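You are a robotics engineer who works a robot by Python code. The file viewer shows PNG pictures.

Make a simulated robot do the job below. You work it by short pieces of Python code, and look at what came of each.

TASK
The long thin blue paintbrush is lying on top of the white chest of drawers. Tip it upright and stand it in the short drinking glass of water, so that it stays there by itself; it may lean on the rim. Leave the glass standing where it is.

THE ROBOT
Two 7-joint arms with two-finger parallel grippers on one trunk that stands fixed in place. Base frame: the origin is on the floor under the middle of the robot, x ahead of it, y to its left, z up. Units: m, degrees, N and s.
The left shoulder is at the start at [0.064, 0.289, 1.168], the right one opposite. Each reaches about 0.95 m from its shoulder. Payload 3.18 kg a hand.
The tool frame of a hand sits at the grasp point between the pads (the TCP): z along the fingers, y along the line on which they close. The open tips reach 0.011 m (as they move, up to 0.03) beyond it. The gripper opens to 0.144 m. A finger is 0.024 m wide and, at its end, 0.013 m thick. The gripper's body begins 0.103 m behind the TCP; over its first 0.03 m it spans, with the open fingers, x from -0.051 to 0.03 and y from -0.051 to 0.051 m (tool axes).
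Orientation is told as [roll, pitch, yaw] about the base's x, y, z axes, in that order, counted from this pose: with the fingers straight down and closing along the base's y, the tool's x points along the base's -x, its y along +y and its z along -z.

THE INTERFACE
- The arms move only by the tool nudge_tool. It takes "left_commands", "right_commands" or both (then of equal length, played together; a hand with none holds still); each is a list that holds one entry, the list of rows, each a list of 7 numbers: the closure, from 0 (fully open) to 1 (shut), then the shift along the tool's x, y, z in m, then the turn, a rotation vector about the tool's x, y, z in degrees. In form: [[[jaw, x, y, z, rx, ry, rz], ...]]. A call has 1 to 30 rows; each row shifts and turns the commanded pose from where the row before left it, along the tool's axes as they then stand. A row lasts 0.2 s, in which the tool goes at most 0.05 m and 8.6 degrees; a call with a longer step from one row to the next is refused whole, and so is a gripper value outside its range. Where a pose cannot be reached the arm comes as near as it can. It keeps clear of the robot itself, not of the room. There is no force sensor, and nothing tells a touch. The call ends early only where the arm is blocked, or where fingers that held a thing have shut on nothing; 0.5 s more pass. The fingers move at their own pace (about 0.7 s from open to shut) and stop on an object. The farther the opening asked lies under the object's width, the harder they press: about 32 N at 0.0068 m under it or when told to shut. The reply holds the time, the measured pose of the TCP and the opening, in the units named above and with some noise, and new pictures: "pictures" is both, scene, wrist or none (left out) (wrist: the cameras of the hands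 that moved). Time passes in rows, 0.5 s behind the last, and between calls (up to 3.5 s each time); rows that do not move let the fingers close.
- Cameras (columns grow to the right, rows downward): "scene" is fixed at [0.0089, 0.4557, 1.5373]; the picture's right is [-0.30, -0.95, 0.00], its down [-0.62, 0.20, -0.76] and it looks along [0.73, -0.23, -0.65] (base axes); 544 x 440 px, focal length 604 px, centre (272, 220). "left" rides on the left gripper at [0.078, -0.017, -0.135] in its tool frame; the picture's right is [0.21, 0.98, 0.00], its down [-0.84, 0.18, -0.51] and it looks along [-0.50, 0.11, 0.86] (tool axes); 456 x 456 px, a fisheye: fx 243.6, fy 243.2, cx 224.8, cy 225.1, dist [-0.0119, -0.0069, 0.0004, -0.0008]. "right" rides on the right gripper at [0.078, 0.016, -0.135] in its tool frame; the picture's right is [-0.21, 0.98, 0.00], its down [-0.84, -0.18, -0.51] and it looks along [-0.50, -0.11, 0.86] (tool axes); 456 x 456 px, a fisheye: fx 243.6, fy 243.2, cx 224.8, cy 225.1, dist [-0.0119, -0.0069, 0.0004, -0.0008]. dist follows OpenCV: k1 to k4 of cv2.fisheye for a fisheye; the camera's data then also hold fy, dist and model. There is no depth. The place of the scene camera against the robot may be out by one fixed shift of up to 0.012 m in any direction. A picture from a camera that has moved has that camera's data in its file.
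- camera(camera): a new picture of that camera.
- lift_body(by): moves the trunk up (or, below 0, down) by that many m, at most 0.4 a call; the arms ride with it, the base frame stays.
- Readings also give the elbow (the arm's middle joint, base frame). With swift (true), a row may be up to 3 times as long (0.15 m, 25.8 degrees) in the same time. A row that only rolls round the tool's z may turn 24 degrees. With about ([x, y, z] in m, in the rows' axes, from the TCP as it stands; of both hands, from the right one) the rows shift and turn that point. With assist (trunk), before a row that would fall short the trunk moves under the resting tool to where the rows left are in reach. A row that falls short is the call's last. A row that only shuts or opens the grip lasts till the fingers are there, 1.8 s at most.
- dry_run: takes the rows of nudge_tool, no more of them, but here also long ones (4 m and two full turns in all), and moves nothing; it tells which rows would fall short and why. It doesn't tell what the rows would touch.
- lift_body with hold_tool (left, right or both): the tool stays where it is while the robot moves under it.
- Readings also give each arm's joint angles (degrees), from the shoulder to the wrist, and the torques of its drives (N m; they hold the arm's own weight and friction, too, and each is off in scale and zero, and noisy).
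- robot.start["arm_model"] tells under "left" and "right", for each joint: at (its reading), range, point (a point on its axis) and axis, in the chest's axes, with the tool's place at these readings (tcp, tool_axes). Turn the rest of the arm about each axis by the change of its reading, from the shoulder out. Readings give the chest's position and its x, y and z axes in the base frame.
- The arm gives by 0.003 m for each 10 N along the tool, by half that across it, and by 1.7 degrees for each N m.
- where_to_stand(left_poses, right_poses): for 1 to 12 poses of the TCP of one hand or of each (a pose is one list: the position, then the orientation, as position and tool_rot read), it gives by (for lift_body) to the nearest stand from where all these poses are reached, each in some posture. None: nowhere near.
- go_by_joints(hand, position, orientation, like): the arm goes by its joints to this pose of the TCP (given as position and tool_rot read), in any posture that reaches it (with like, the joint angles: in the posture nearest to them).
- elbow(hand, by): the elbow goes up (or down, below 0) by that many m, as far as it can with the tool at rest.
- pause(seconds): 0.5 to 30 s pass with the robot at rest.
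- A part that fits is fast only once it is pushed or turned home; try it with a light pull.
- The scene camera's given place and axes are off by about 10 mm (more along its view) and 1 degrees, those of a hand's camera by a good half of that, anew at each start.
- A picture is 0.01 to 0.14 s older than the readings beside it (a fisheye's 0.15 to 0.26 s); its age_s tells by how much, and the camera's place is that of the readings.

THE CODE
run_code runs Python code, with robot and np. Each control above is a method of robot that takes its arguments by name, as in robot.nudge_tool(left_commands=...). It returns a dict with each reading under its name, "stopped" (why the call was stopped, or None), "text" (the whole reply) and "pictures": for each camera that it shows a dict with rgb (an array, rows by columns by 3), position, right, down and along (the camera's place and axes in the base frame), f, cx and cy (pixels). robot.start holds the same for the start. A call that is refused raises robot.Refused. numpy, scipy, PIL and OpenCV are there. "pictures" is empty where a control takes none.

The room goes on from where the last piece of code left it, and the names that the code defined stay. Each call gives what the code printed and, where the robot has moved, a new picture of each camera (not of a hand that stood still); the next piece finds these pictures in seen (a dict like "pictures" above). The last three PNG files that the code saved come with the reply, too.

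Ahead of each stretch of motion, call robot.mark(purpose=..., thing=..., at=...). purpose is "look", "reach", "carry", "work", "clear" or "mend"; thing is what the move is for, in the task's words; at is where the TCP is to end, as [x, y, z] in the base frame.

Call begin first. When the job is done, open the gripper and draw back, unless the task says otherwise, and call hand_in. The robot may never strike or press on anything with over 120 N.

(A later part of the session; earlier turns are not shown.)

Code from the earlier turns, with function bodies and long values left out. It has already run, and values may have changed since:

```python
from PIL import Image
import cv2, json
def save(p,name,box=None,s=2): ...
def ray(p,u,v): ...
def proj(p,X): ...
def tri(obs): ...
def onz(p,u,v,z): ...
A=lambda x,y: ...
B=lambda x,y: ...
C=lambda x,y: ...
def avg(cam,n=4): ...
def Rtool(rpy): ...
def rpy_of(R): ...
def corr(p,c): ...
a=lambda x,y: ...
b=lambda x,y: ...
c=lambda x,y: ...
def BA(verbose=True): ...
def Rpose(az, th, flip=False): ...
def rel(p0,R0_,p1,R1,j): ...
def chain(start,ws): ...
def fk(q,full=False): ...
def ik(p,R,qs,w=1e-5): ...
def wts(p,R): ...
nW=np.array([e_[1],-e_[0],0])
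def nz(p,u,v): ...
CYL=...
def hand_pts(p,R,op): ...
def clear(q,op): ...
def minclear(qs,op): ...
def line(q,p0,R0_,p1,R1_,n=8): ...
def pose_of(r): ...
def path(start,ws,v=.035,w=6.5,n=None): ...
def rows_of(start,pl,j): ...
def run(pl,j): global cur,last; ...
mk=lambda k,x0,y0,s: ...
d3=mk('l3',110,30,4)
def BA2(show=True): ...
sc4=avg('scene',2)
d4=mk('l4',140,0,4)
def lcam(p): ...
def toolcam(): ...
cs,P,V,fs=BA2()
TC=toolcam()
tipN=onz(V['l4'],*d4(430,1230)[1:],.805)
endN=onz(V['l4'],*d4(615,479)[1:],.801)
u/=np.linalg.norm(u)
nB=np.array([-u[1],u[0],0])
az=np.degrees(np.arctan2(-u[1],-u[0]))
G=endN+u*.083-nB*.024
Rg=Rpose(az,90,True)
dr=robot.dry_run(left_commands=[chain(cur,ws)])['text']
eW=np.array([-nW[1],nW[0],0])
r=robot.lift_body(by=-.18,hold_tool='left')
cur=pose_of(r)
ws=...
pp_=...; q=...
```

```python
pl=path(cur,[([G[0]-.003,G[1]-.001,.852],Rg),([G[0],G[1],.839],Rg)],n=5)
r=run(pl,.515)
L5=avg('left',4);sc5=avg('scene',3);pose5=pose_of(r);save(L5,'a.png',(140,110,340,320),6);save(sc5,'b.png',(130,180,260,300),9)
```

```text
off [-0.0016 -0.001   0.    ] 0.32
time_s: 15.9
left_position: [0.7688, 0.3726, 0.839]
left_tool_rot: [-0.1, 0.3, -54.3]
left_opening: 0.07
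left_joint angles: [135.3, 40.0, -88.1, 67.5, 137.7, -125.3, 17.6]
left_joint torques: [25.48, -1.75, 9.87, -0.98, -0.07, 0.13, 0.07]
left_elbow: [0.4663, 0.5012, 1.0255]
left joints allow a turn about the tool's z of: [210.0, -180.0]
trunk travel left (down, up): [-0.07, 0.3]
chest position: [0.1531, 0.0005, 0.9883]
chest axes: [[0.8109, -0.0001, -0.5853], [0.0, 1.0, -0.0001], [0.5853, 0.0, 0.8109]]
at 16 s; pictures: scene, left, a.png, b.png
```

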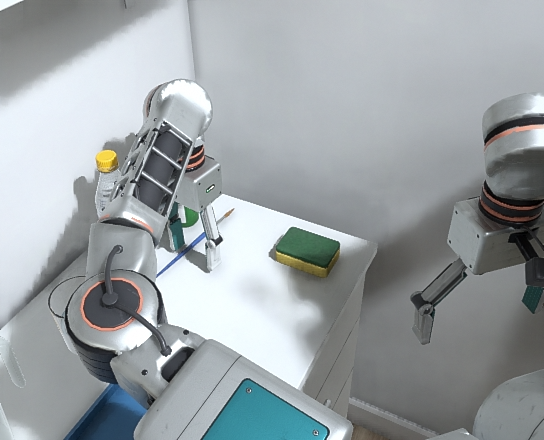

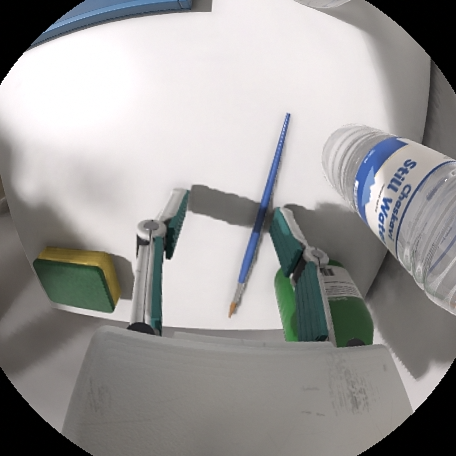

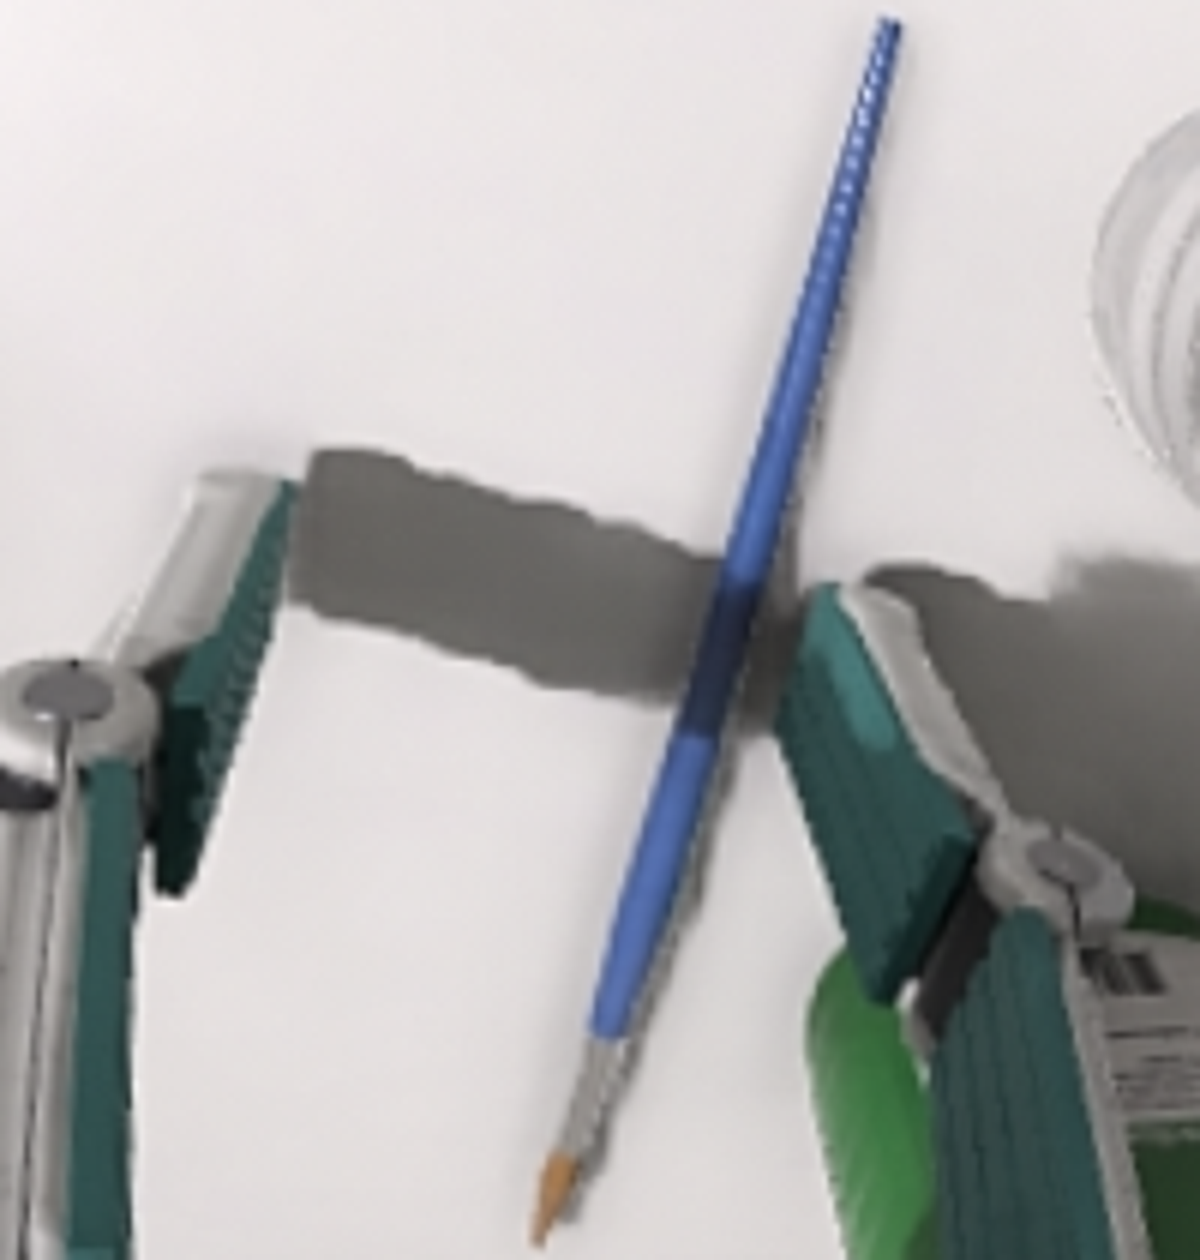

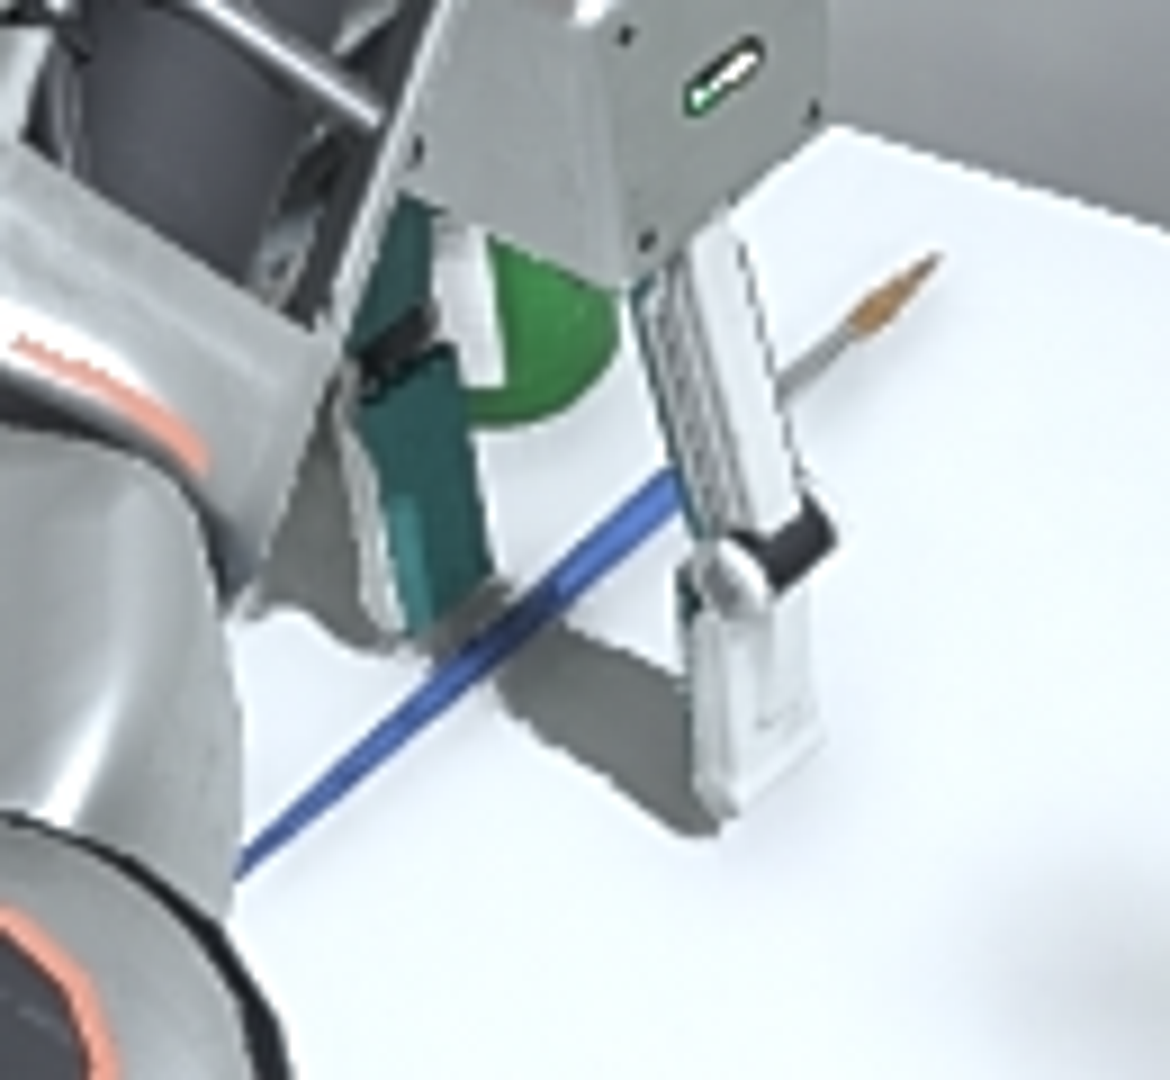

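```python
d5=mk('l5',140,110,6); s5=lambda x,y:(130+x/9,180+y/9)
def onx(px,x):
    o,d=ray(TC,*px);return (o+d*(x-o[0])/d[0]).round(4)
print('knuckles',onx(d5(66,692)[1:],.0126),onx(d5(1064,866)[1:],.0126),onx((160+228/8-.5,170+495/8-.5),.0126),onx((160+1008/8-.5,170+622/8-.5),.0126),onx(b(131,703)[1:],.0126),onx(b(1166,866)[1:],.0126))
print('pads',onx(d5(299,486)[1:],.0112),onx(d5(815,587)[1:],.0112),onx(d5(772,716)[1:],-.0112))
print('pads4',onx((160+448/8-.5,170+200/8-.5),.0112),onx((160+735/8-.5,170+258/8-.5),.0112),onx((160+676/8-.5,170+452/8-.5),-.0112))
for zt_ in(.034,.036,.038,.04,.042):
    print(zt_,[onz(TC,*d5(*q)[1:],zt_) for q in[(312,452),(290,600),(860,580)]])
print('brush',onz(TC,*d5(891,17)[1:],.038),onz(TC,*d5(722,660)[1:],.036),onz(TC,*d5(536,1250)[1:],.034))
t,R=pose5
for q in([.0112,.035,.0245],[-.0112,.035,.0245]): print('pad in scene',(proj(V['s'],t+R@q)-[130,180])*9)
for zt_ in(.03,.034,.038): print(zt_,'tip in scene',(proj(V['s'],t+R@onz(TC,*d5(536,1250)[1:],zt_))-[130,180])*9,'shadow',(proj(V['s'],t+R@onz(TC,*d5(316,452)[1:],zt_+.006))-[130,180])*9)
```

```text
knuckles [ 0.0126 -0.0497 -0.0335] [ 0.0126  0.0461 -0.0345] [ 0.0126 -0.0292 -0.0334] [ 0.0126  0.0259 -0.0328] [ 0.0126 -0.0855 -0.051 ] [ 0.0126  0.0823 -0.0506]
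pads [ 0.0112 -0.035   0.0229] [0.0112 0.0311 0.0221] [-0.0112  0.0329  0.0269]
pads4 [ 0.0112 -0.0155  0.0242] [0.0112 0.012  0.0235] [-0.0112  0.012   0.0245]
0.034 [array([ 0.0114, -0.0347,  0.034 ]), array([-0.0106, -0.0345,  0.034 ]), array([0.0084, 0.041 , 0.034 ])]
0.036 [array([ 0.0105, -0.0348,  0.036 ]), array([-0.0117, -0.0346,  0.036 ]), array([0.0075, 0.0418, 0.036 ])]
0.038 [array([ 0.0097, -0.035 ,  0.038 ]), array([-0.0128, -0.0347,  0.038 ]), array([0.0066, 0.0426, 0.038 ])]
0.04 [array([ 0.0089, -0.0351,  0.04  ]), array([-0.0138, -0.0348,  0.04  ]), array([0.0058, 0.0433, 0.04  ])]
0.042 [array([ 0.0081, -0.0352,  0.042 ]), array([-0.0149, -0.0349,  0.042 ]), array([0.0049, 0.0441, 0.042 ])]
brush [0.0822 0.0239 0.038 ] [-0.0088  0.0262  0.036 ] [-0.1417  0.0289  0.034 ]
pad in scene [399.55204981 631.98937025]
pad in scene [480.57001251 567.12583271]
0.03 tip in scene [926.32162752 267.26775296] shadow [683.23887727 827.17915898]
0.034 tip in scene [938.37140748 267.3991417 ] shadow [691.41976738 837.91647944]
0.038 tip in scene [950.21739383 267.10267117] shadow [699.54441059 848.57997652]
at 16 s; pictures: none, as the robot has not moved
```

```python
zs=[.835,.830,.8272,.8272,.8274,.8276,.8277,.8277,.8275,.8272]
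ops=[.07,.07,.07,.064,.057,.050,.043,.036,.029,.022]
pl=[(np.array([G[0],G[1],z]),Rg) for z in zs]
r=run(pl,[1-o/.1443 for o in ops])
L6=avg('left',3);sc6=avg('scene',3);save(L6,'a.png',(140,110,340,320),6);save(sc6,'b.png',(130,180,260,300),9)
```

```text
off [-0.0008 -0.0003  0.0025] 0.15
time_s: 19.4
left_position: [0.7696, 0.3733, 0.8297]
left_tool_rot: [-0.1, 0.1, -54.3]
left_opening: 0.0196
left_joint angles: [134.1, 40.3, -87.6, 68.0, 136.3, -124.0, 17.0]
left_joint torques: [21.56, -0.95, 8.11, -0.93, -0.34, -0.03, 0.06]
left_elbow: [0.4644, 0.5012, 1.0218]
left joints allow a turn about the tool's z of: [210.0, -180.0]
trunk travel left (down, up): [-0.07, 0.3]
chest position: [0.1529, -0.0003, 0.9902]
chest axes: [[0.8113, 0.0002, -0.5846], [0.0, 1.0, 0.0003], [0.5846, -0.0002, 0.8113]]
at 19 s; pictures: scene, left, a.png, b.png
```

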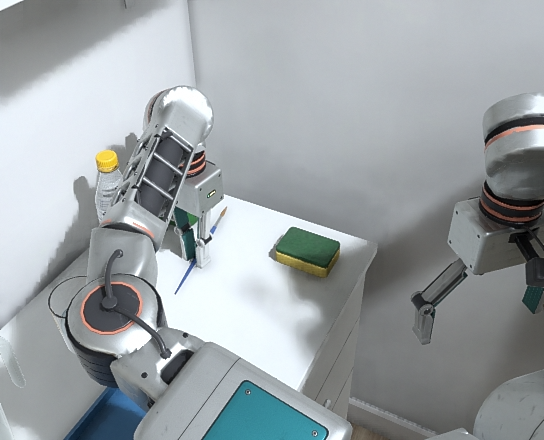

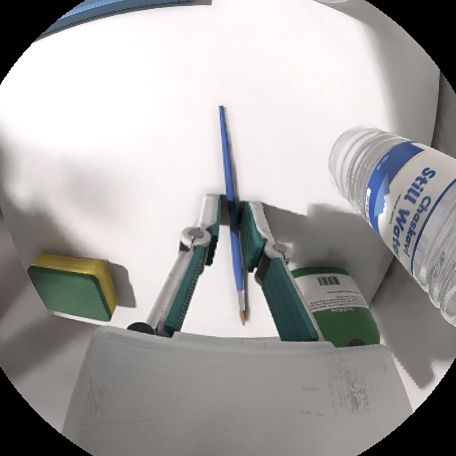

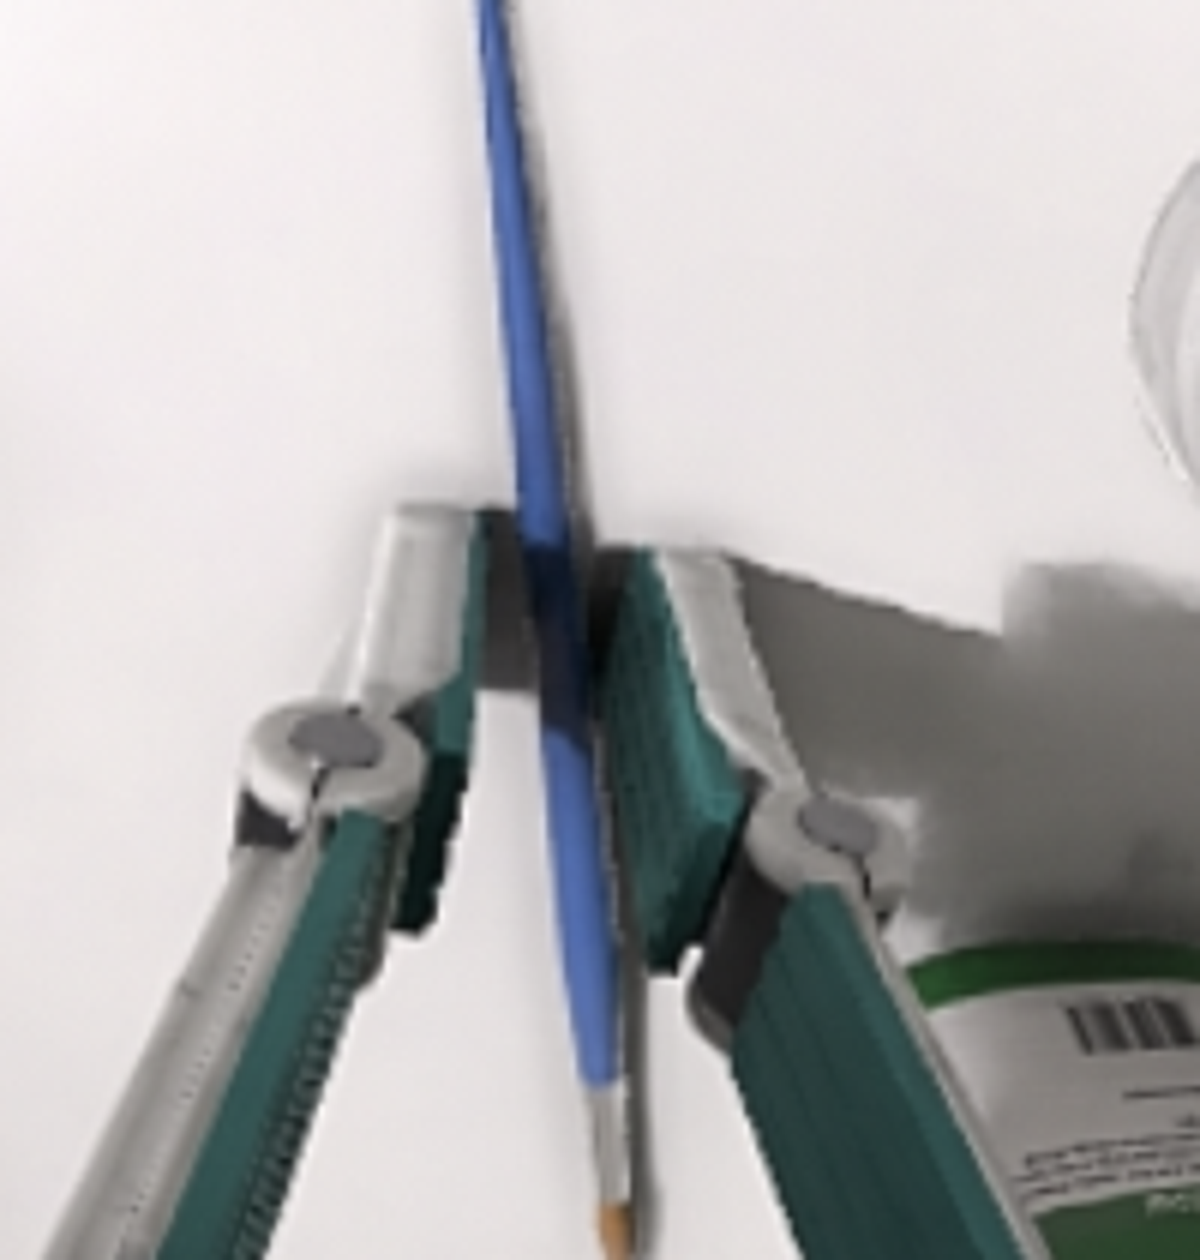

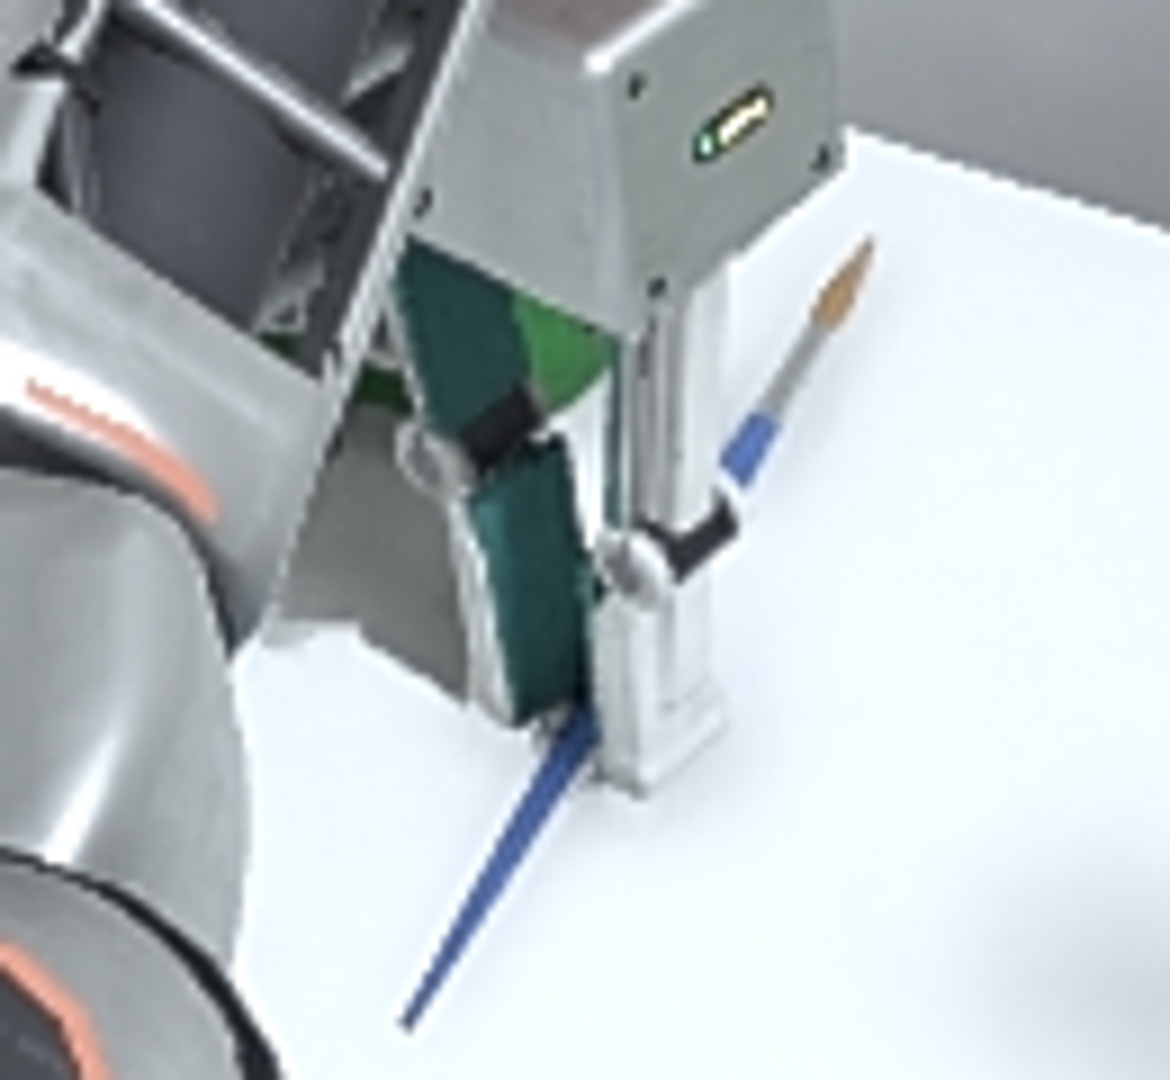

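```python
pl=[(np.array([G[0],G[1],z]),Rg) for z in(.8284,.8284,.8284)]
r=run(pl,[.9,.94,1.0])
L6=avg('left',3);sc6=avg('scene',3);save(L6,'a.png',(150,90,330,335),5);save(sc6,'b.png',(140,190,270,310),9)
```

```text
off [-0.0008 -0.0016 -0.0007] 0.11
time_s: 20.6
left_position: [0.7696, 0.372, 0.8277]
left_tool_rot: [-0.1, 0.0, -54.3]
left_opening: 0.0074
left_joint angles: [134.1, 40.5, -87.5, 68.2, 136.2, -123.9, 17.0]
left_joint torques: [25.25, -1.94, 9.99, -0.71, 0.07, 0.05, 0.13]
left_elbow: [0.4635, 0.5001, 1.0224]
left joints allow a turn about the tool's z of: [210.0, -180.0]
trunk travel left (down, up): [-0.07, 0.3]
chest position: [0.1534, -0.0001, 0.99]
chest axes: [[0.8108, 0.0, -0.5853], [0.0, 1.0, 0.0], [0.5853, 0.0, 0.8108]]
at 21 s; pictures: scene, left, a.png, b.png
```

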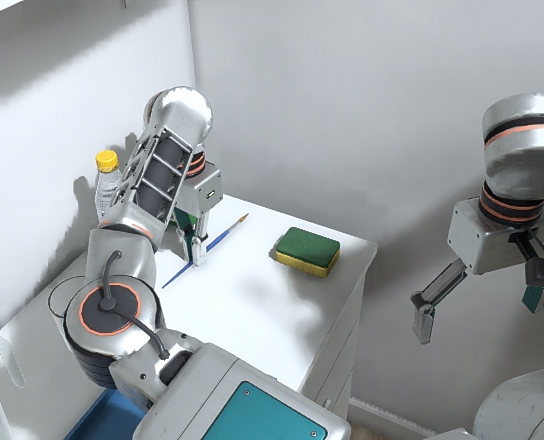

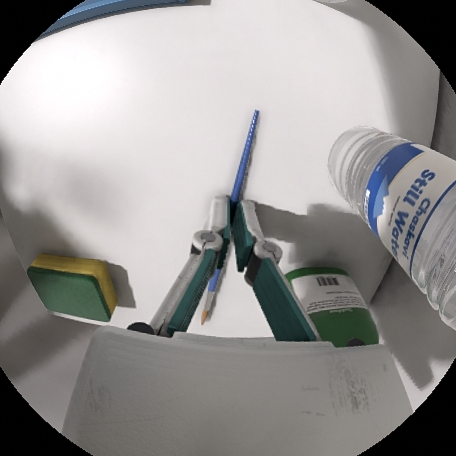

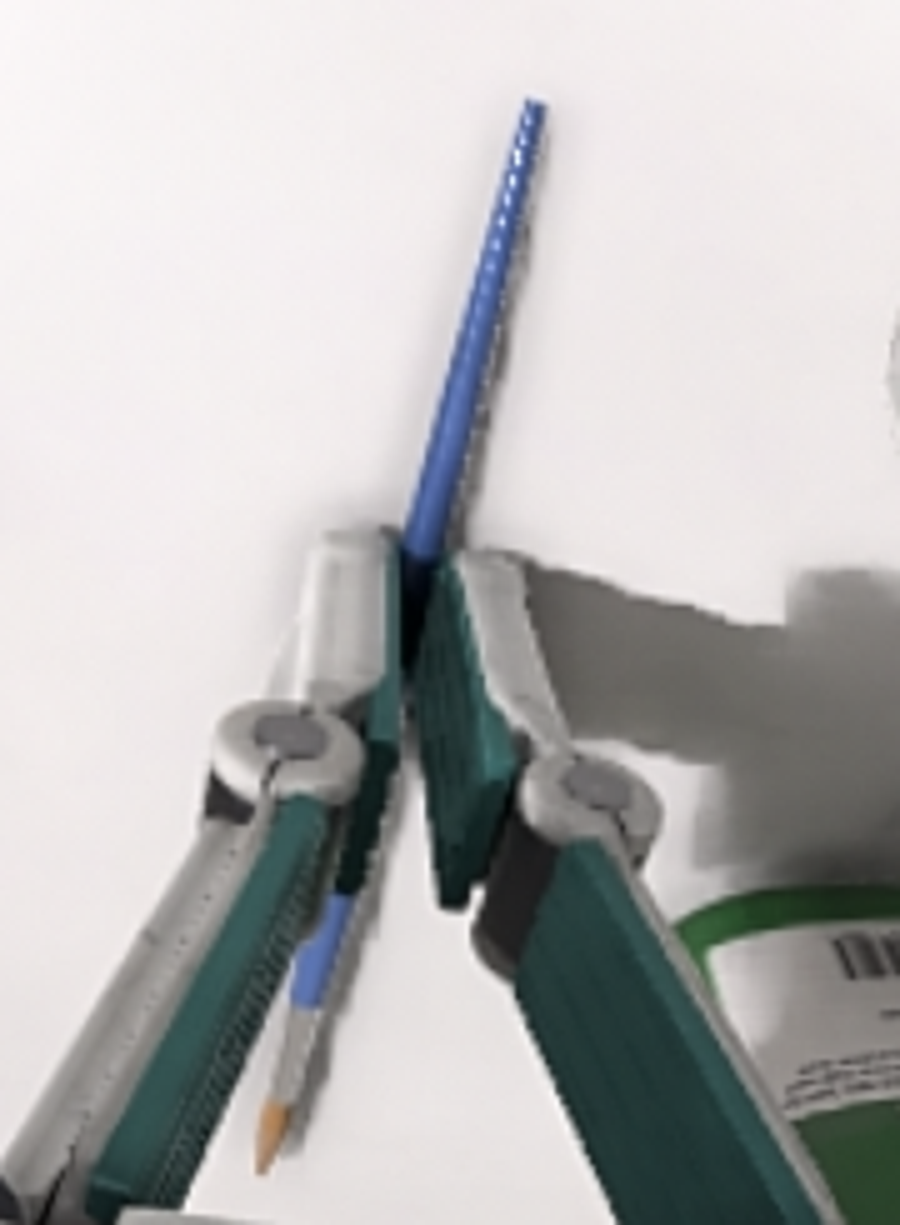

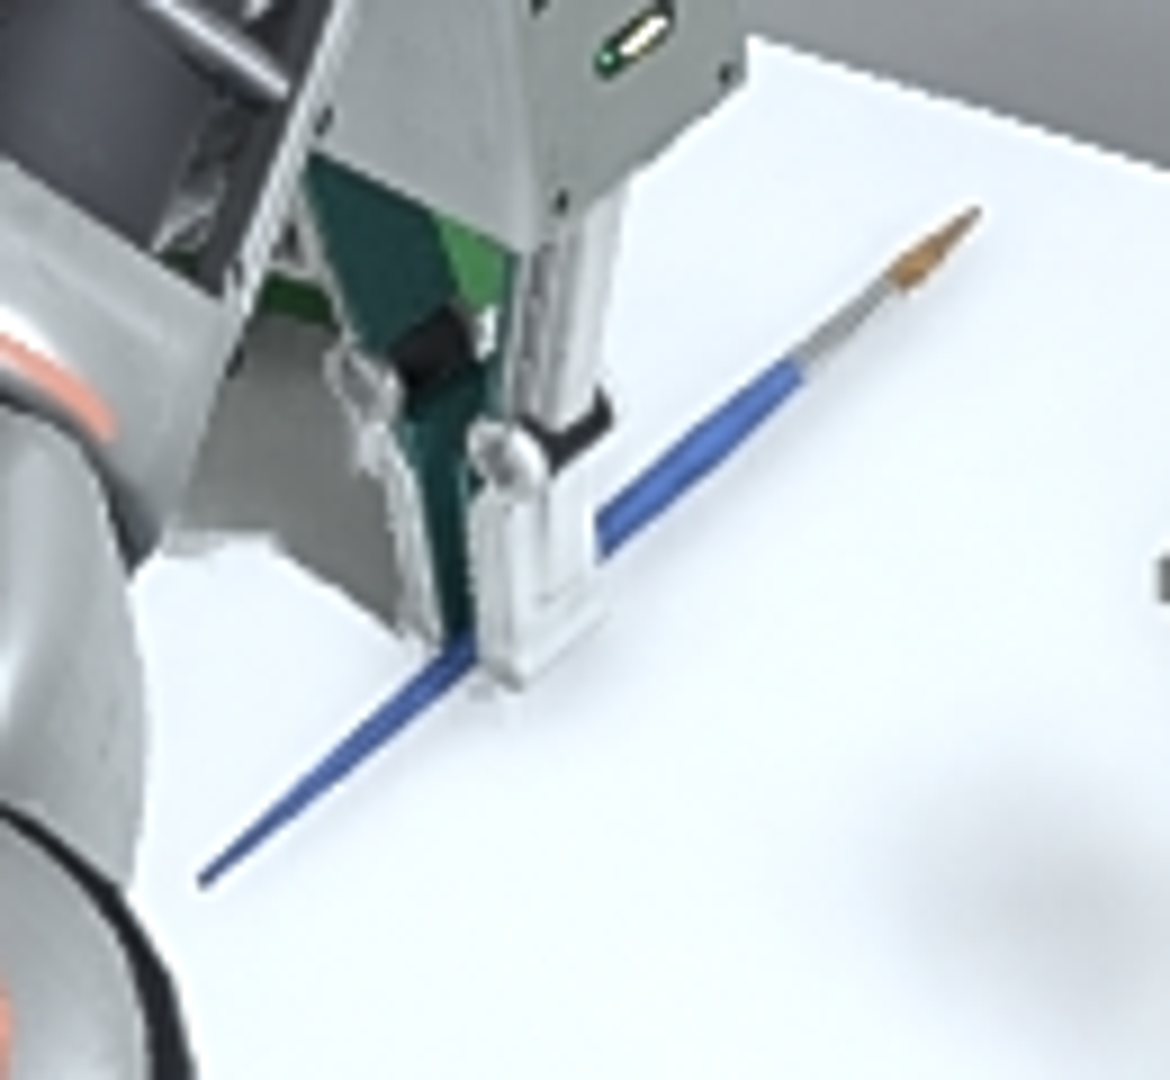

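```python
d6=mk('l6',150,90,5); t,R=pose_of(r)
bt=onz(TC,*d6(260,1178)[1:],.0215);be=onz(TC,*d6(537,100)[1:],.025);print(bt,be,np.linalg.norm(bt-be))
for q,s_ in[((260,1178),(982,207)),((537,100),(199,884))]:
    X,e=tri([(lcam(L6),*d6(*q)[1:]),(V['s'],140+s_[0]/9,190+s_[1]/9)]);print(R.T@(X-t),e)
bt=np.array([bt[0],0,.022]);be=np.array([be[0],0,.025])
GL=np.array([.66,.5563,0])
def at_tip(tip,az,th):
    R=Rpose(az,th,True);return (np.array(tip)-R@bt,R)
q6=np.array(r['left_joint angles'])
for azf in(60,50,40,30,20):
    ws=[([G[0]-.035,G[1]-.015,.885],Rg),([.665,.39,.97],Rpose((az+azf)/2-8,72,True)),([.635,.48,1.045],Rpose(azf+5,38,True)),at_tip(GL+[0,0,.915],azf,14),at_tip(GL+[0,0,.83],azf,14)]
    h=np.array([np.cos(np.radians(azf)),np.sin(np.radians(azf)),0]);ws.append(at_tip(GL-.027*h+[0,0,.812],azf,39))
    print(azf,robot.dry_run(left_commands=[chain(cur,[(p,R,1) for p,R in ws])])['text'])
    q=q6;pp_=cur
    for p,R in ws:
        qs=line(q,*pp_,p,R,4);q=qs[-1];pp_=(np.array(p),R);print('   ',q.round(0),fk(q,True)[2][3].round(2))
```

```text
[-0.1459 -0.002   0.0215] [ 0.0785 -0.0008  0.025 ] 0.22443050149211
[-0.1472008  -0.00143753  0.02140254] [0.0001, 0.0001]
[0.07894316 0.00037679 0.02779938] [0.0006, 0.0006]
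60 left hand would fall short: row 3, 4 (row 3: joint 1, 6 at its end (1 is at the shoulder); short by 0.024 m and 7.0 degrees; another posture of the arm reaches the last pose; with assist the robot looks for a place from which the rows are in reach)
    [ 142.   43.  -91.   76.  145. -129.   26.] [0.45 0.51 1.06]
    [ 158.   45.  -99.   90.  161. -152.    9.] [0.41 0.52 1.12]
  ik short 0.75 0.006
  ik short 1.0 0.019
    [ 168.   55. -106.  112.  141. -162.   -4.] [0.35 0.57 1.13]
  ik short 0.25 0.012
    [ 157.   65. -102.  119.   96. -154.  -28.] [0.33 0.61 1.06]
    [ 149.   68. -107.  124.   88. -151.  -21.] [0.33 0.61 1.03]
    [ 149.   70.  -99.  109.   98. -131.  -43.] [0.32 0.62 1.03]
50 every row is in reach
    [ 142.   43.  -91.   76.  145. -129.   26.] [0.45 0.51 1.06]
    [ 156.   46.  -96.   91.  161. -154.    6.] [0.41 0.53 1.11]
    [ 166.   59.  -99.  117.  139. -162.  -12.] [0.34 0.59 1.11]
    [ 144.   72.  -85.  124.   80. -138.  -50.] [0.3  0.63 1.02]
    [ 136.   75.  -91.  129.   70. -133.  -43.] [0.29 0.63 1.  ]
    [ 139.   74.  -86.  112.   91. -123.  -58.] [0.3  0.63 1.01]
40 every row is in reach
    [ 142.   43.  -91.   76.  145. -129.   26.] [0.45 0.51 1.06]
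    [ 154.   47.  -94.   93.  159. -154.    2.] [0.41 0.53 1.1 ]
    [ 151.   64.  -80.  121.  134. -162.  -24.] [0.34 0.6  1.06]
    [ 128.   78.  -65.  127.   71. -121.  -68.] [0.27 0.64 0.99]
    [ 119.   82.  -71.  132.   59. -114.  -62.] [0.25 0.65 0.98]
    [ 124.   77.  -68.  114.   86. -115.  -73.] [0.28 0.64 0.99]
30 every row is in reach
    [ 142.   43.  -91.   76.  145. -129.   26.] [0.45 0.51 1.06]
    [ 153.   48.  -91.   94.  158. -155.   -2.] [0.41 0.54 1.1 ]
    [ 133.   66.  -56.  124.  128. -159.  -40.] [0.34 0.61 1.01]
    [ 105.   83.  -39.  129.   67. -103.  -84.] [0.24 0.65 0.98]
    [ 95.  89. -47. 134.  52. -93. -75.] [0.2  0.65 0.98]
    [ 103.   78.  -44.  115.   85. -107.  -89.] [0.27 0.64 0.96]
20 every row is in reach
    [ 142.   43.  -91.   76.  145. -129.   26.] [0.45 0.51 1.06]
    [ 151.   49.  -88.   95.  157. -155.   -6.] [0.41 0.54 1.09]
    [ 112.   63.  -28.  125.  128. -162.  -52.] [0.35 0.61 0.96]
    [  79.   40.   17.  128.   68. -126. -121.] [0.38 0.53 0.8 ]
    [  62.   34.   24.  133.   56. -111. -132.] [0.33 0.5  0.72]
    [  78.   42.   11.  115.   84. -141. -108.] [0.37 0.54 0.8 ]
at 21 s; pictures: scene
```

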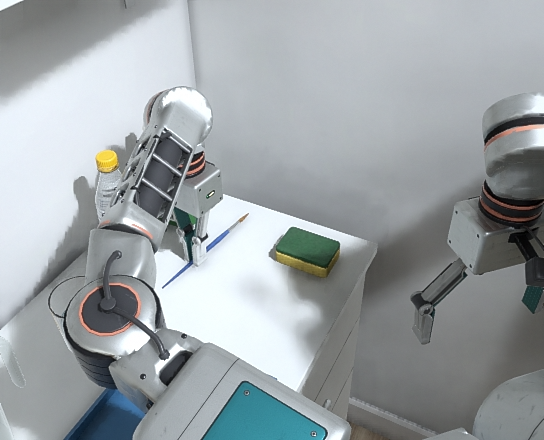

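```python
bt=np.array([-.147,0,.0215]);be=np.array([.079,0,.026]);ZT=.80
CYL['bottle']=(.808,.477,.033,1.013);CYL['spray']=(.885,.372,.042,1.025)
def brushclear(p,R):
    X=p+np.array([bt+(be-bt)*s for s in np.linspace(0,1,16)])@R.T;o={}
    for k,(x,y,r_,z) in CYL.items(): o[k]=np.hypot(np.maximum(np.hypot(X[:,0]-x,X[:,1]-y)-r_,0),np.maximum(X[:,2]-z,0)).min()
    o['top']=X[:,2].min()-ZT;o['wall']=(.995-X@nW).min();return o
def check(pl,q,op=.008):
    for p,R in pl:
        q,e=ik(p,R,q);c_=clear(q,op);b_=brushclear(p,R);k=sorted(c_,key=c_.get)[:2];j=sorted(b_,key=b_.get)[:2]
        print(p.round(3),q.round(0),round(e,3),'elb',fk(q,True)[2][3].round(2),[(x,round(float(c_[x]),3)) for x in k],[(x,round(float(b_[x]),3)) for x in j])
    return q
azf=48
ws=[([G[0]-.02,G[1]-.012,.86],Rg),([.69,.365,.90],Rpose(100,90,True)),([.635,.43,.945],Rpose(60,76,True)),([.635,.50,1.025],Rpose(azf,44,True)),at_tip(GL+[0,0,.915],azf,12)]
pl=path(cur,ws,v=.03,w=6);print(len(pl))
check(pl,q6)
rows=np.array(rows_of(cur,pl,1));print(np.linalg.norm(rows[:,1:4],axis=1).max(),np.linalg.norm(rows[:,4:],axis=1).max())
print(robot.dry_run(left_commands=[rows.tolist()])['text'])
```

```text
26
[0.765 0.369 0.838] [ 135.   41.  -88.   69.  138. -125.   19.] 0.0 elb [0.46 0.5  1.03] [('spray', 0.005), ('top', 0.008)] [('top', 0.012), ('spray', 0.057)]
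[0.754 0.362 0.856] [ 138.   41.  -89.   72.  141. -126.   22.] 0.0 elb [0.46 0.51 1.04] [('spray', 0.018), ('top', 0.026)] [('top', 0.03), ('spray', 0.07)]
[0.739 0.362 0.87 ] [ 140.   43.  -89.   75.  143. -128.   23.] 0.0 elb [0.45 0.52 1.05] [('spray', 0.033), ('bottle', 0.039)] [('top', 0.044), ('sponge', 0.068)]
[0.724 0.362 0.88 ] [ 141.   45.  -89.   79.  145. -130.   21.] 0.0 elb [0.44 0.52 1.05] [('bottle', 0.047), ('top', 0.05)] [('sponge', 0.05), ('top', 0.054)]
[0.71  0.363 0.888] [ 141.   47.  -88.   82.  147. -132.   17.] 0.0 elb [0.43 0.53 1.05] [('bottle', 0.055), ('top', 0.058)] [('sponge', 0.038), ('top', 0.062)]
[0.697 0.364 0.895] [ 142.   48.  -87.   85.  149. -134.   13.] 0.0 elb [0.42 0.54 1.05] [('bottle', 0.063), ('top', 0.065)] [('sponge', 0.042), ('top', 0.069)]
[0.686 0.366 0.903] [ 142.   49.  -86.   87.  151. -136.    8.] 0.0 elb [0.42 0.54 1.05] [('bottle', 0.07), ('top', 0.073)] [('sponge', 0.049), ('glass', 0.073)]
[0.676 0.37  0.909] [ 142.   50.  -85.   89.  153. -139.    3.] 0.0 elb [0.41 0.55 1.05] [('bottle', 0.077), ('top', 0.079)] [('sponge', 0.054), ('glass', 0.067)]
[0.665 0.378 0.915] [ 143.   52.  -84.   91.  155. -142.   -0.] 0.0 elb [0.41 0.56 1.05] [('bottle', 0.083), ('top', 0.085)] [('sponge', 0.059), ('glass', 0.06)]
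[0.655 0.387 0.92 ] [ 144.   53.  -84.   93.  156. -144.   -4.] 0.0 elb [0.4  0.56 1.05] [('jug', 0.088), ('top', 0.09)] [('glass', 0.052), ('sponge', 0.074)]
[0.647 0.398 0.926] [ 144.   55.  -84.   95.  157. -147.   -7.] 0.0 elb [0.39 0.57 1.05] [('jug', 0.088), ('top', 0.095)] [('glass', 0.045), ('top', 0.091)]
[0.64  0.41  0.932] [ 145.   56.  -84.   97.  158. -149.  -10.] 0.0 elb [0.38 0.57 1.06] [('jug', 0.089), ('glass', 0.089)] [('glass', 0.042), ('top', 0.09)]
[0.636 0.421 0.938] [ 146.   58.  -83.  100.  158. -152.  -12.] 0.0 elb [0.38 0.58 1.06] [('glass', 0.079), ('jug', 0.09)] [('glass', 0.045), ('top', 0.09)]
[0.635 0.432 0.947] [ 147.   59.  -83.  102.  156. -154.  -14.] 0.0 elb [0.37 0.58 1.06] [('glass', 0.07), ('jug', 0.092)] [('glass', 0.055), ('top', 0.088)]
[0.635 0.443 0.958] [ 147.   59.  -82.  104.  155. -157.  -16.] 0.0 elb [0.36 0.59 1.06] [('glass', 0.067), ('jug', 0.094)] [('glass', 0.067), ('soap', 0.087)]
[0.635 0.455 0.973] [ 148.   60.  -82.  107.  153. -159.  -17.] 0.0 elb [0.36 0.59 1.06] [('glass', 0.071), ('jug', 0.097)] [('soap', 0.077), ('glass', 0.08)]
[0.635 0.467 0.989] [ 149.   62.  -81.  109.  151. -162.  -18.] 0.0 elb [0.35 0.59 1.06] [('glass', 0.08), ('jug', 0.099)] [('soap', 0.071), ('glass', 0.089)]
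[0.635 0.48  1.005] [ 150.   63.  -81.  112.  146. -162.  -21.] 0.0 elb [0.34 0.6  1.06] [('glass', 0.088), ('jug', 0.102)] [('soap', 0.07), ('glass', 0.093)]
[0.635 0.492 1.018] [ 150.   65.  -80.  115.  141. -162.  -23.] 0.0 elb [0.34 0.6  1.06] [('glass', 0.1), ('jug', 0.102)] [('soap', 0.073), ('glass', 0.091)]
[0.635 0.504 1.028] [ 148.   66.  -77.  119.  134. -162.  -26.] 0.0 elb [0.33 0.61 1.05] [('jug', 0.1), ('glass', 0.11)] [('soap', 0.078), ('glass', 0.082)]
[0.638 0.516 1.037] [ 144.   67.  -73.  121.  127. -162.  -28.] 0.0 elb [0.33 0.61 1.04] [('jug', 0.094), ('bottle', 0.114)] [('glass', 0.068), ('soap', 0.089)]
[0.643 0.528 1.045] [ 138.   68.  -69.  123.  117. -160.  -33.] 0.0 elb [0.32 0.62 1.02] [('jug', 0.087), ('bottle', 0.116)] [('glass', 0.05), ('wall', 0.105)]
[0.649 0.539 1.052] [ 133.   69.  -65.  125.  104. -155.  -40.] 0.0 elb [0.32 0.62 1.01] [('jug', 0.082), ('wall', 0.112)] [('glass', 0.028), ('wall', 0.098)]
[0.657 0.551 1.058] [ 129.   71.  -64.  126.   90. -148.  -48.] 0.0 elb [0.32 0.62 1.  ] [('jug', 0.083), ('wall', 0.098)] [('glass', 0.023), ('wall', 0.091)]
[0.663 0.559 1.062] [ 127.   72.  -65.  126.   80. -141.  -53.] 0.0 elb [0.31 0.63 0.99] [('jug', 0.085), ('wall', 0.088)] [('glass', 0.025), ('wall', 0.086)]
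[0.666 0.563 1.063] [ 126.   72.  -65.  126.   75. -139.  -55.] 0.0 elb [0.31 0.63 0.99] [('wall', 0.083), ('jug', 0.086)] [('glass', 0.026), ('wall', 0.083)]
0.022423487943278544 7.634330361350156
every row is in reach
at 21 s; pictures: scene
```

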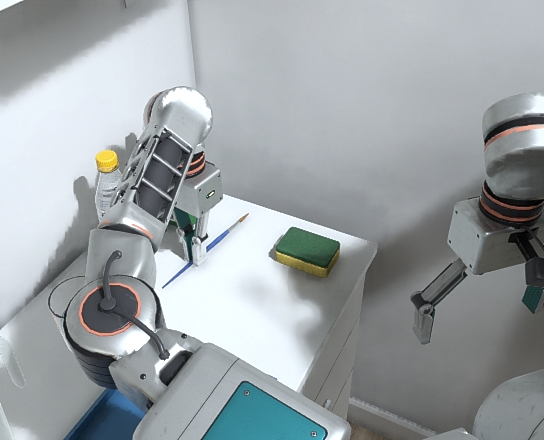

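```python
def summ(ws,q,start):
    pl=path(start,ws,v=.03,w=6);qs=[]
    for p,R in pl: q,e=ik(p,R,q);qs.append(q)
    qs=np.array(qs);bc=[brushclear(*x) for x in pl[2:]]
    print(len(pl),'q6min',qs[:,5].min().round(),'q5max',qs[:,4].max().round(),'q1max',qs[:,0].max().round(),'end',q.round(),'elbz',min(fk(x,True)[2][3][2] for x in qs).round(3));print('   ',minclear(qs[2:],.008));print('   ',{k:round(float(min(x[k] for x in bc)),3) for k in bc[0]})
    return pl
w0=([G[0]-.02,G[1]-.012,.855],Rg)
opts=[[w0,([.71,.37,.895],Rpose(100,90,True)),([.68,.44,.945],Rpose(55,74,True)),([.672,.525,1.02],Rpose(45,44,True)),at_tip(GL+[0,0,.915],48,12)],
[w0,([.71,.37,.89],Rpose(100,90,True)),([.68,.44,.935],Rpose(45,72,True)),([.675,.525,1.02],Rpose(38,40,True)),at_tip(GL+[0,0,.915],45,12)],
[w0,([.71,.37,.89],Rpose(100,86,True)),([.68,.44,.94],Rpose(58,62,True)),([.67,.52,1.025],Rpose(48,33,True)),at_tip(GL+[0,0,.915],48,12)]]
pls=[summ(w_,q6,cur) for w_ in opts]
```

```text
27 q6min -161.0 q5max 153.0 q1max 141.0 end [ 112.   69.  -48.  126.   74. -143.  -58.] elbz 0.96
    {'glass': 0.057, 'bottle': 0.038, 'spray': 0.032, 'jug': 0.061, 'jughandle': 0.124, 'sponge': 0.1, 'soap': 0.14, 'shelf': 0.104, 'wall': 0.083, 'top': 0.036, 'rhand': 0.181}
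    {'glass': 0.018, 'bottle': 0.053, 'spray': 0.084, 'jug': 0.15, 'jughandle': 0.113, 'sponge': 0.037, 'soap': 0.082, 'top': 0.04, 'wall': 0.073}
28 q6min -155.0 q5max 152.0 q1max 140.0 end [ 108.   70.  -43.  128.   71. -137.  -64.] elbz 0.954
    {'glass': 0.053, 'bottle': 0.038, 'spray': 0.032, 'jug': 0.059, 'jughandle': 0.119, 'sponge': 0.1, 'soap': 0.139, 'shelf': 0.12, 'wall': 0.084, 'top': 0.035, 'rhand': 0.187}
    {'glass': 0.016, 'bottle': 0.039, 'spray': 0.084, 'jug': 0.15, 'jughandle': 0.113, 'sponge': 0.033, 'soap': 0.066, 'top': 0.039, 'wall': 0.074}
25 q6min -162.0 q5max 150.0 q1max 142.0 end [ 119.   71.  -57.  126.   75. -141.  -56.] elbz 0.977
    {'glass': 0.056, 'bottle': 0.038, 'spray': 0.032, 'jug': 0.065, 'jughandle': 0.124, 'sponge': 0.1, 'soap': 0.143, 'shelf': 0.13, 'wall': 0.083, 'top': 0.034, 'rhand': 0.168}
    {'glass': 0.015, 'bottle': 0.056, 'spray': 0.084, 'jug': 0.15, 'jughandle': 0.113, 'sponge': 0.024, 'soap': 0.085, 'top': 0.039, 'wall': 0.083}
at 21 s; pictures: none, as the robot has not moved
```

```python
ws=[([G[0]-.02,G[1]-.012,.86],Rg),([.70,.37,.90],Rpose(100,89,True)),([.66,.44,.95],Rpose(60,72,True))]
pl=summ(ws,q6,cur)
summ(ws+[([.655,.515,1.03],Rpose(48,42,True)),at_tip(GL+[0,0,.915],50,12)],q6,cur)
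dr=robot.dry_run(left_commands=[rows_of(cur,pl,1)])['text'];print(dr)
if 'every row' in dr:
    robot.mark(purpose='carry',thing='blue paintbrush',at=[.692,.593,.94])
    r=run(pl,1)
```

```text
15 q6min -155.0 q5max 153.0 q1max 146.0 end [ 145.   56.  -82.   98.  152. -155.  -16.] elbz 1.027
    {'glass': 0.061, 'bottle': 0.038, 'spray': 0.032, 'jug': 0.09, 'jughandle': 0.125, 'sponge': 0.1, 'soap': 0.131, 'shelf': 0.111, 'wall': 0.145, 'top': 0.04, 'rhand': 0.231}
    {'glass': 0.052, 'bottle': 0.079, 'spray': 0.084, 'jug': 0.211, 'jughandle': 0.174, 'sponge': 0.039, 'soap': 0.108, 'top': 0.044, 'wall': 0.136}
26 q6min -162.0 q5max 155.0 q1max 146.0 end [ 123.   70.  -61.  126.   77. -144.  -52.] elbz 0.983
    {'glass': 0.06, 'bottle': 0.038, 'spray': 0.031, 'jug': 0.073, 'jughandle': 0.126, 'sponge': 0.1, 'soap': 0.128, 'shelf': 0.11, 'wall': 0.083, 'top': 0.039, 'rhand': 0.169}
    {'glass': 0.023, 'bottle': 0.079, 'spray': 0.083, 'jug': 0.149, 'jughandle': 0.113, 'sponge': 0.039, 'soap': 0.08, 'top': 0.043, 'wall': 0.083}
every row is in reach
off [-0.0007 -0.0009  0.001 ] 0.2
time_s: 24.2
left_position: [0.6593, 0.4391, 0.951]
left_tool_rot: [-0.2, 18.0, -120.0]
left_opening: 0.0074
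left_joint angles: [152.9, 56.1, -92.1, 98.1, 147.5, -145.3, -23.7]
left_joint torques: [18.89, -4.98, 10.18, -2.76, -0.49, -0.14, 0.1]
left_elbow: [0.3776, 0.5731, 1.0779]
left joints allow a turn about the tool's z of: [160.0, -210.0]
trunk travel left (down, up): [-0.07, 0.3]
chest position: [0.1537, 0.0007, 0.9882]
chest axes: [[0.808, 0.0, -0.5892], [0.0, 1.0, 0.0], [0.5892, 0.0, 0.808]]
at 24 s; pictures: scene, left
```

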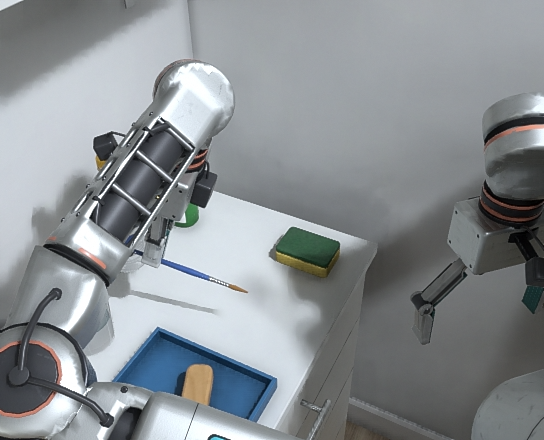

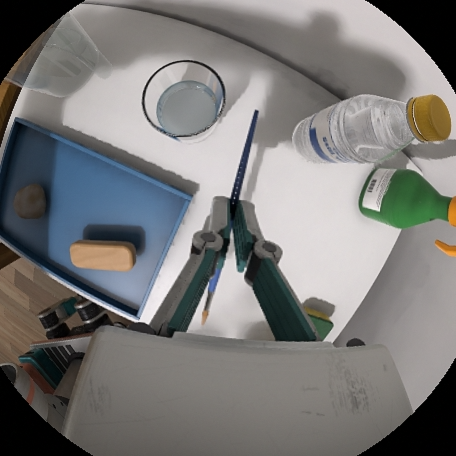

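```python
L7=avg('left',5);V7=lcam(L7);q7=np.array(r['left_joint angles'])
def overlay(cam,circs,box,s,name,pts=(),gain=None):
    rgb=cam['rgb'][box[1]:box[3],box[0]:box[2]].astype(float)
    if gain: rgb=np.clip((rgb-gain[0])*255/(gain[1]-gain[0]),0,255)
    im=np.array(Image.fromarray(rgb.astype(np.uint8)).resize((rgb.shape[1]*s,rgb.shape[0]*s),Image.BICUBIC))
    off=.5 if cam.get('model')=='fisheye' else 0
    for (x,y,z,rr) in circs:
        for an in np.radians(np.arange(0,360,15)):
            q=(proj(cam,[x+rr*np.cos(an),y+rr*np.sin(an),z])+off-box[:2])*s;cv2.circle(im,(int(q[0]),int(q[1])),2,(255,0,0),-1)
    for X in pts:
        q=(proj(cam,X)+off-box[:2])*s;cv2.circle(im,(int(q[0]),int(q[1])),3,(0,200,0),-1)
    Image.fromarray(im).save(name)
cir=[(.66,.5563,.888,.04),(.66,.5563,.80,.035)]
overlay(V7,cir,(132,50,236,154),10,'a.png',gain=(40,200))
overlay(V['l3'],cir,(322,34,428,126),10,'b.png',gain=(80,255))
overlay(dict(V['s'],rgb=sc4['rgb']),cir,(35,265,130,365),10,'c.png',gain=(60,220))
print([np.linalg.norm(onz(V['l3'],*d3(*q)[1:],.841)[:2]-GL[:2]) for q in[(942,175),(1132,215),(1020,92),(1060,305)]])
```

```text
[np.float64(0.03379970414071702), np.float64(0.038375122149642685), np.float64(0.033836814270849995), np.float64(0.03474852514855851)]
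at 24 s; pictures: a.png, b.png, c.png
```

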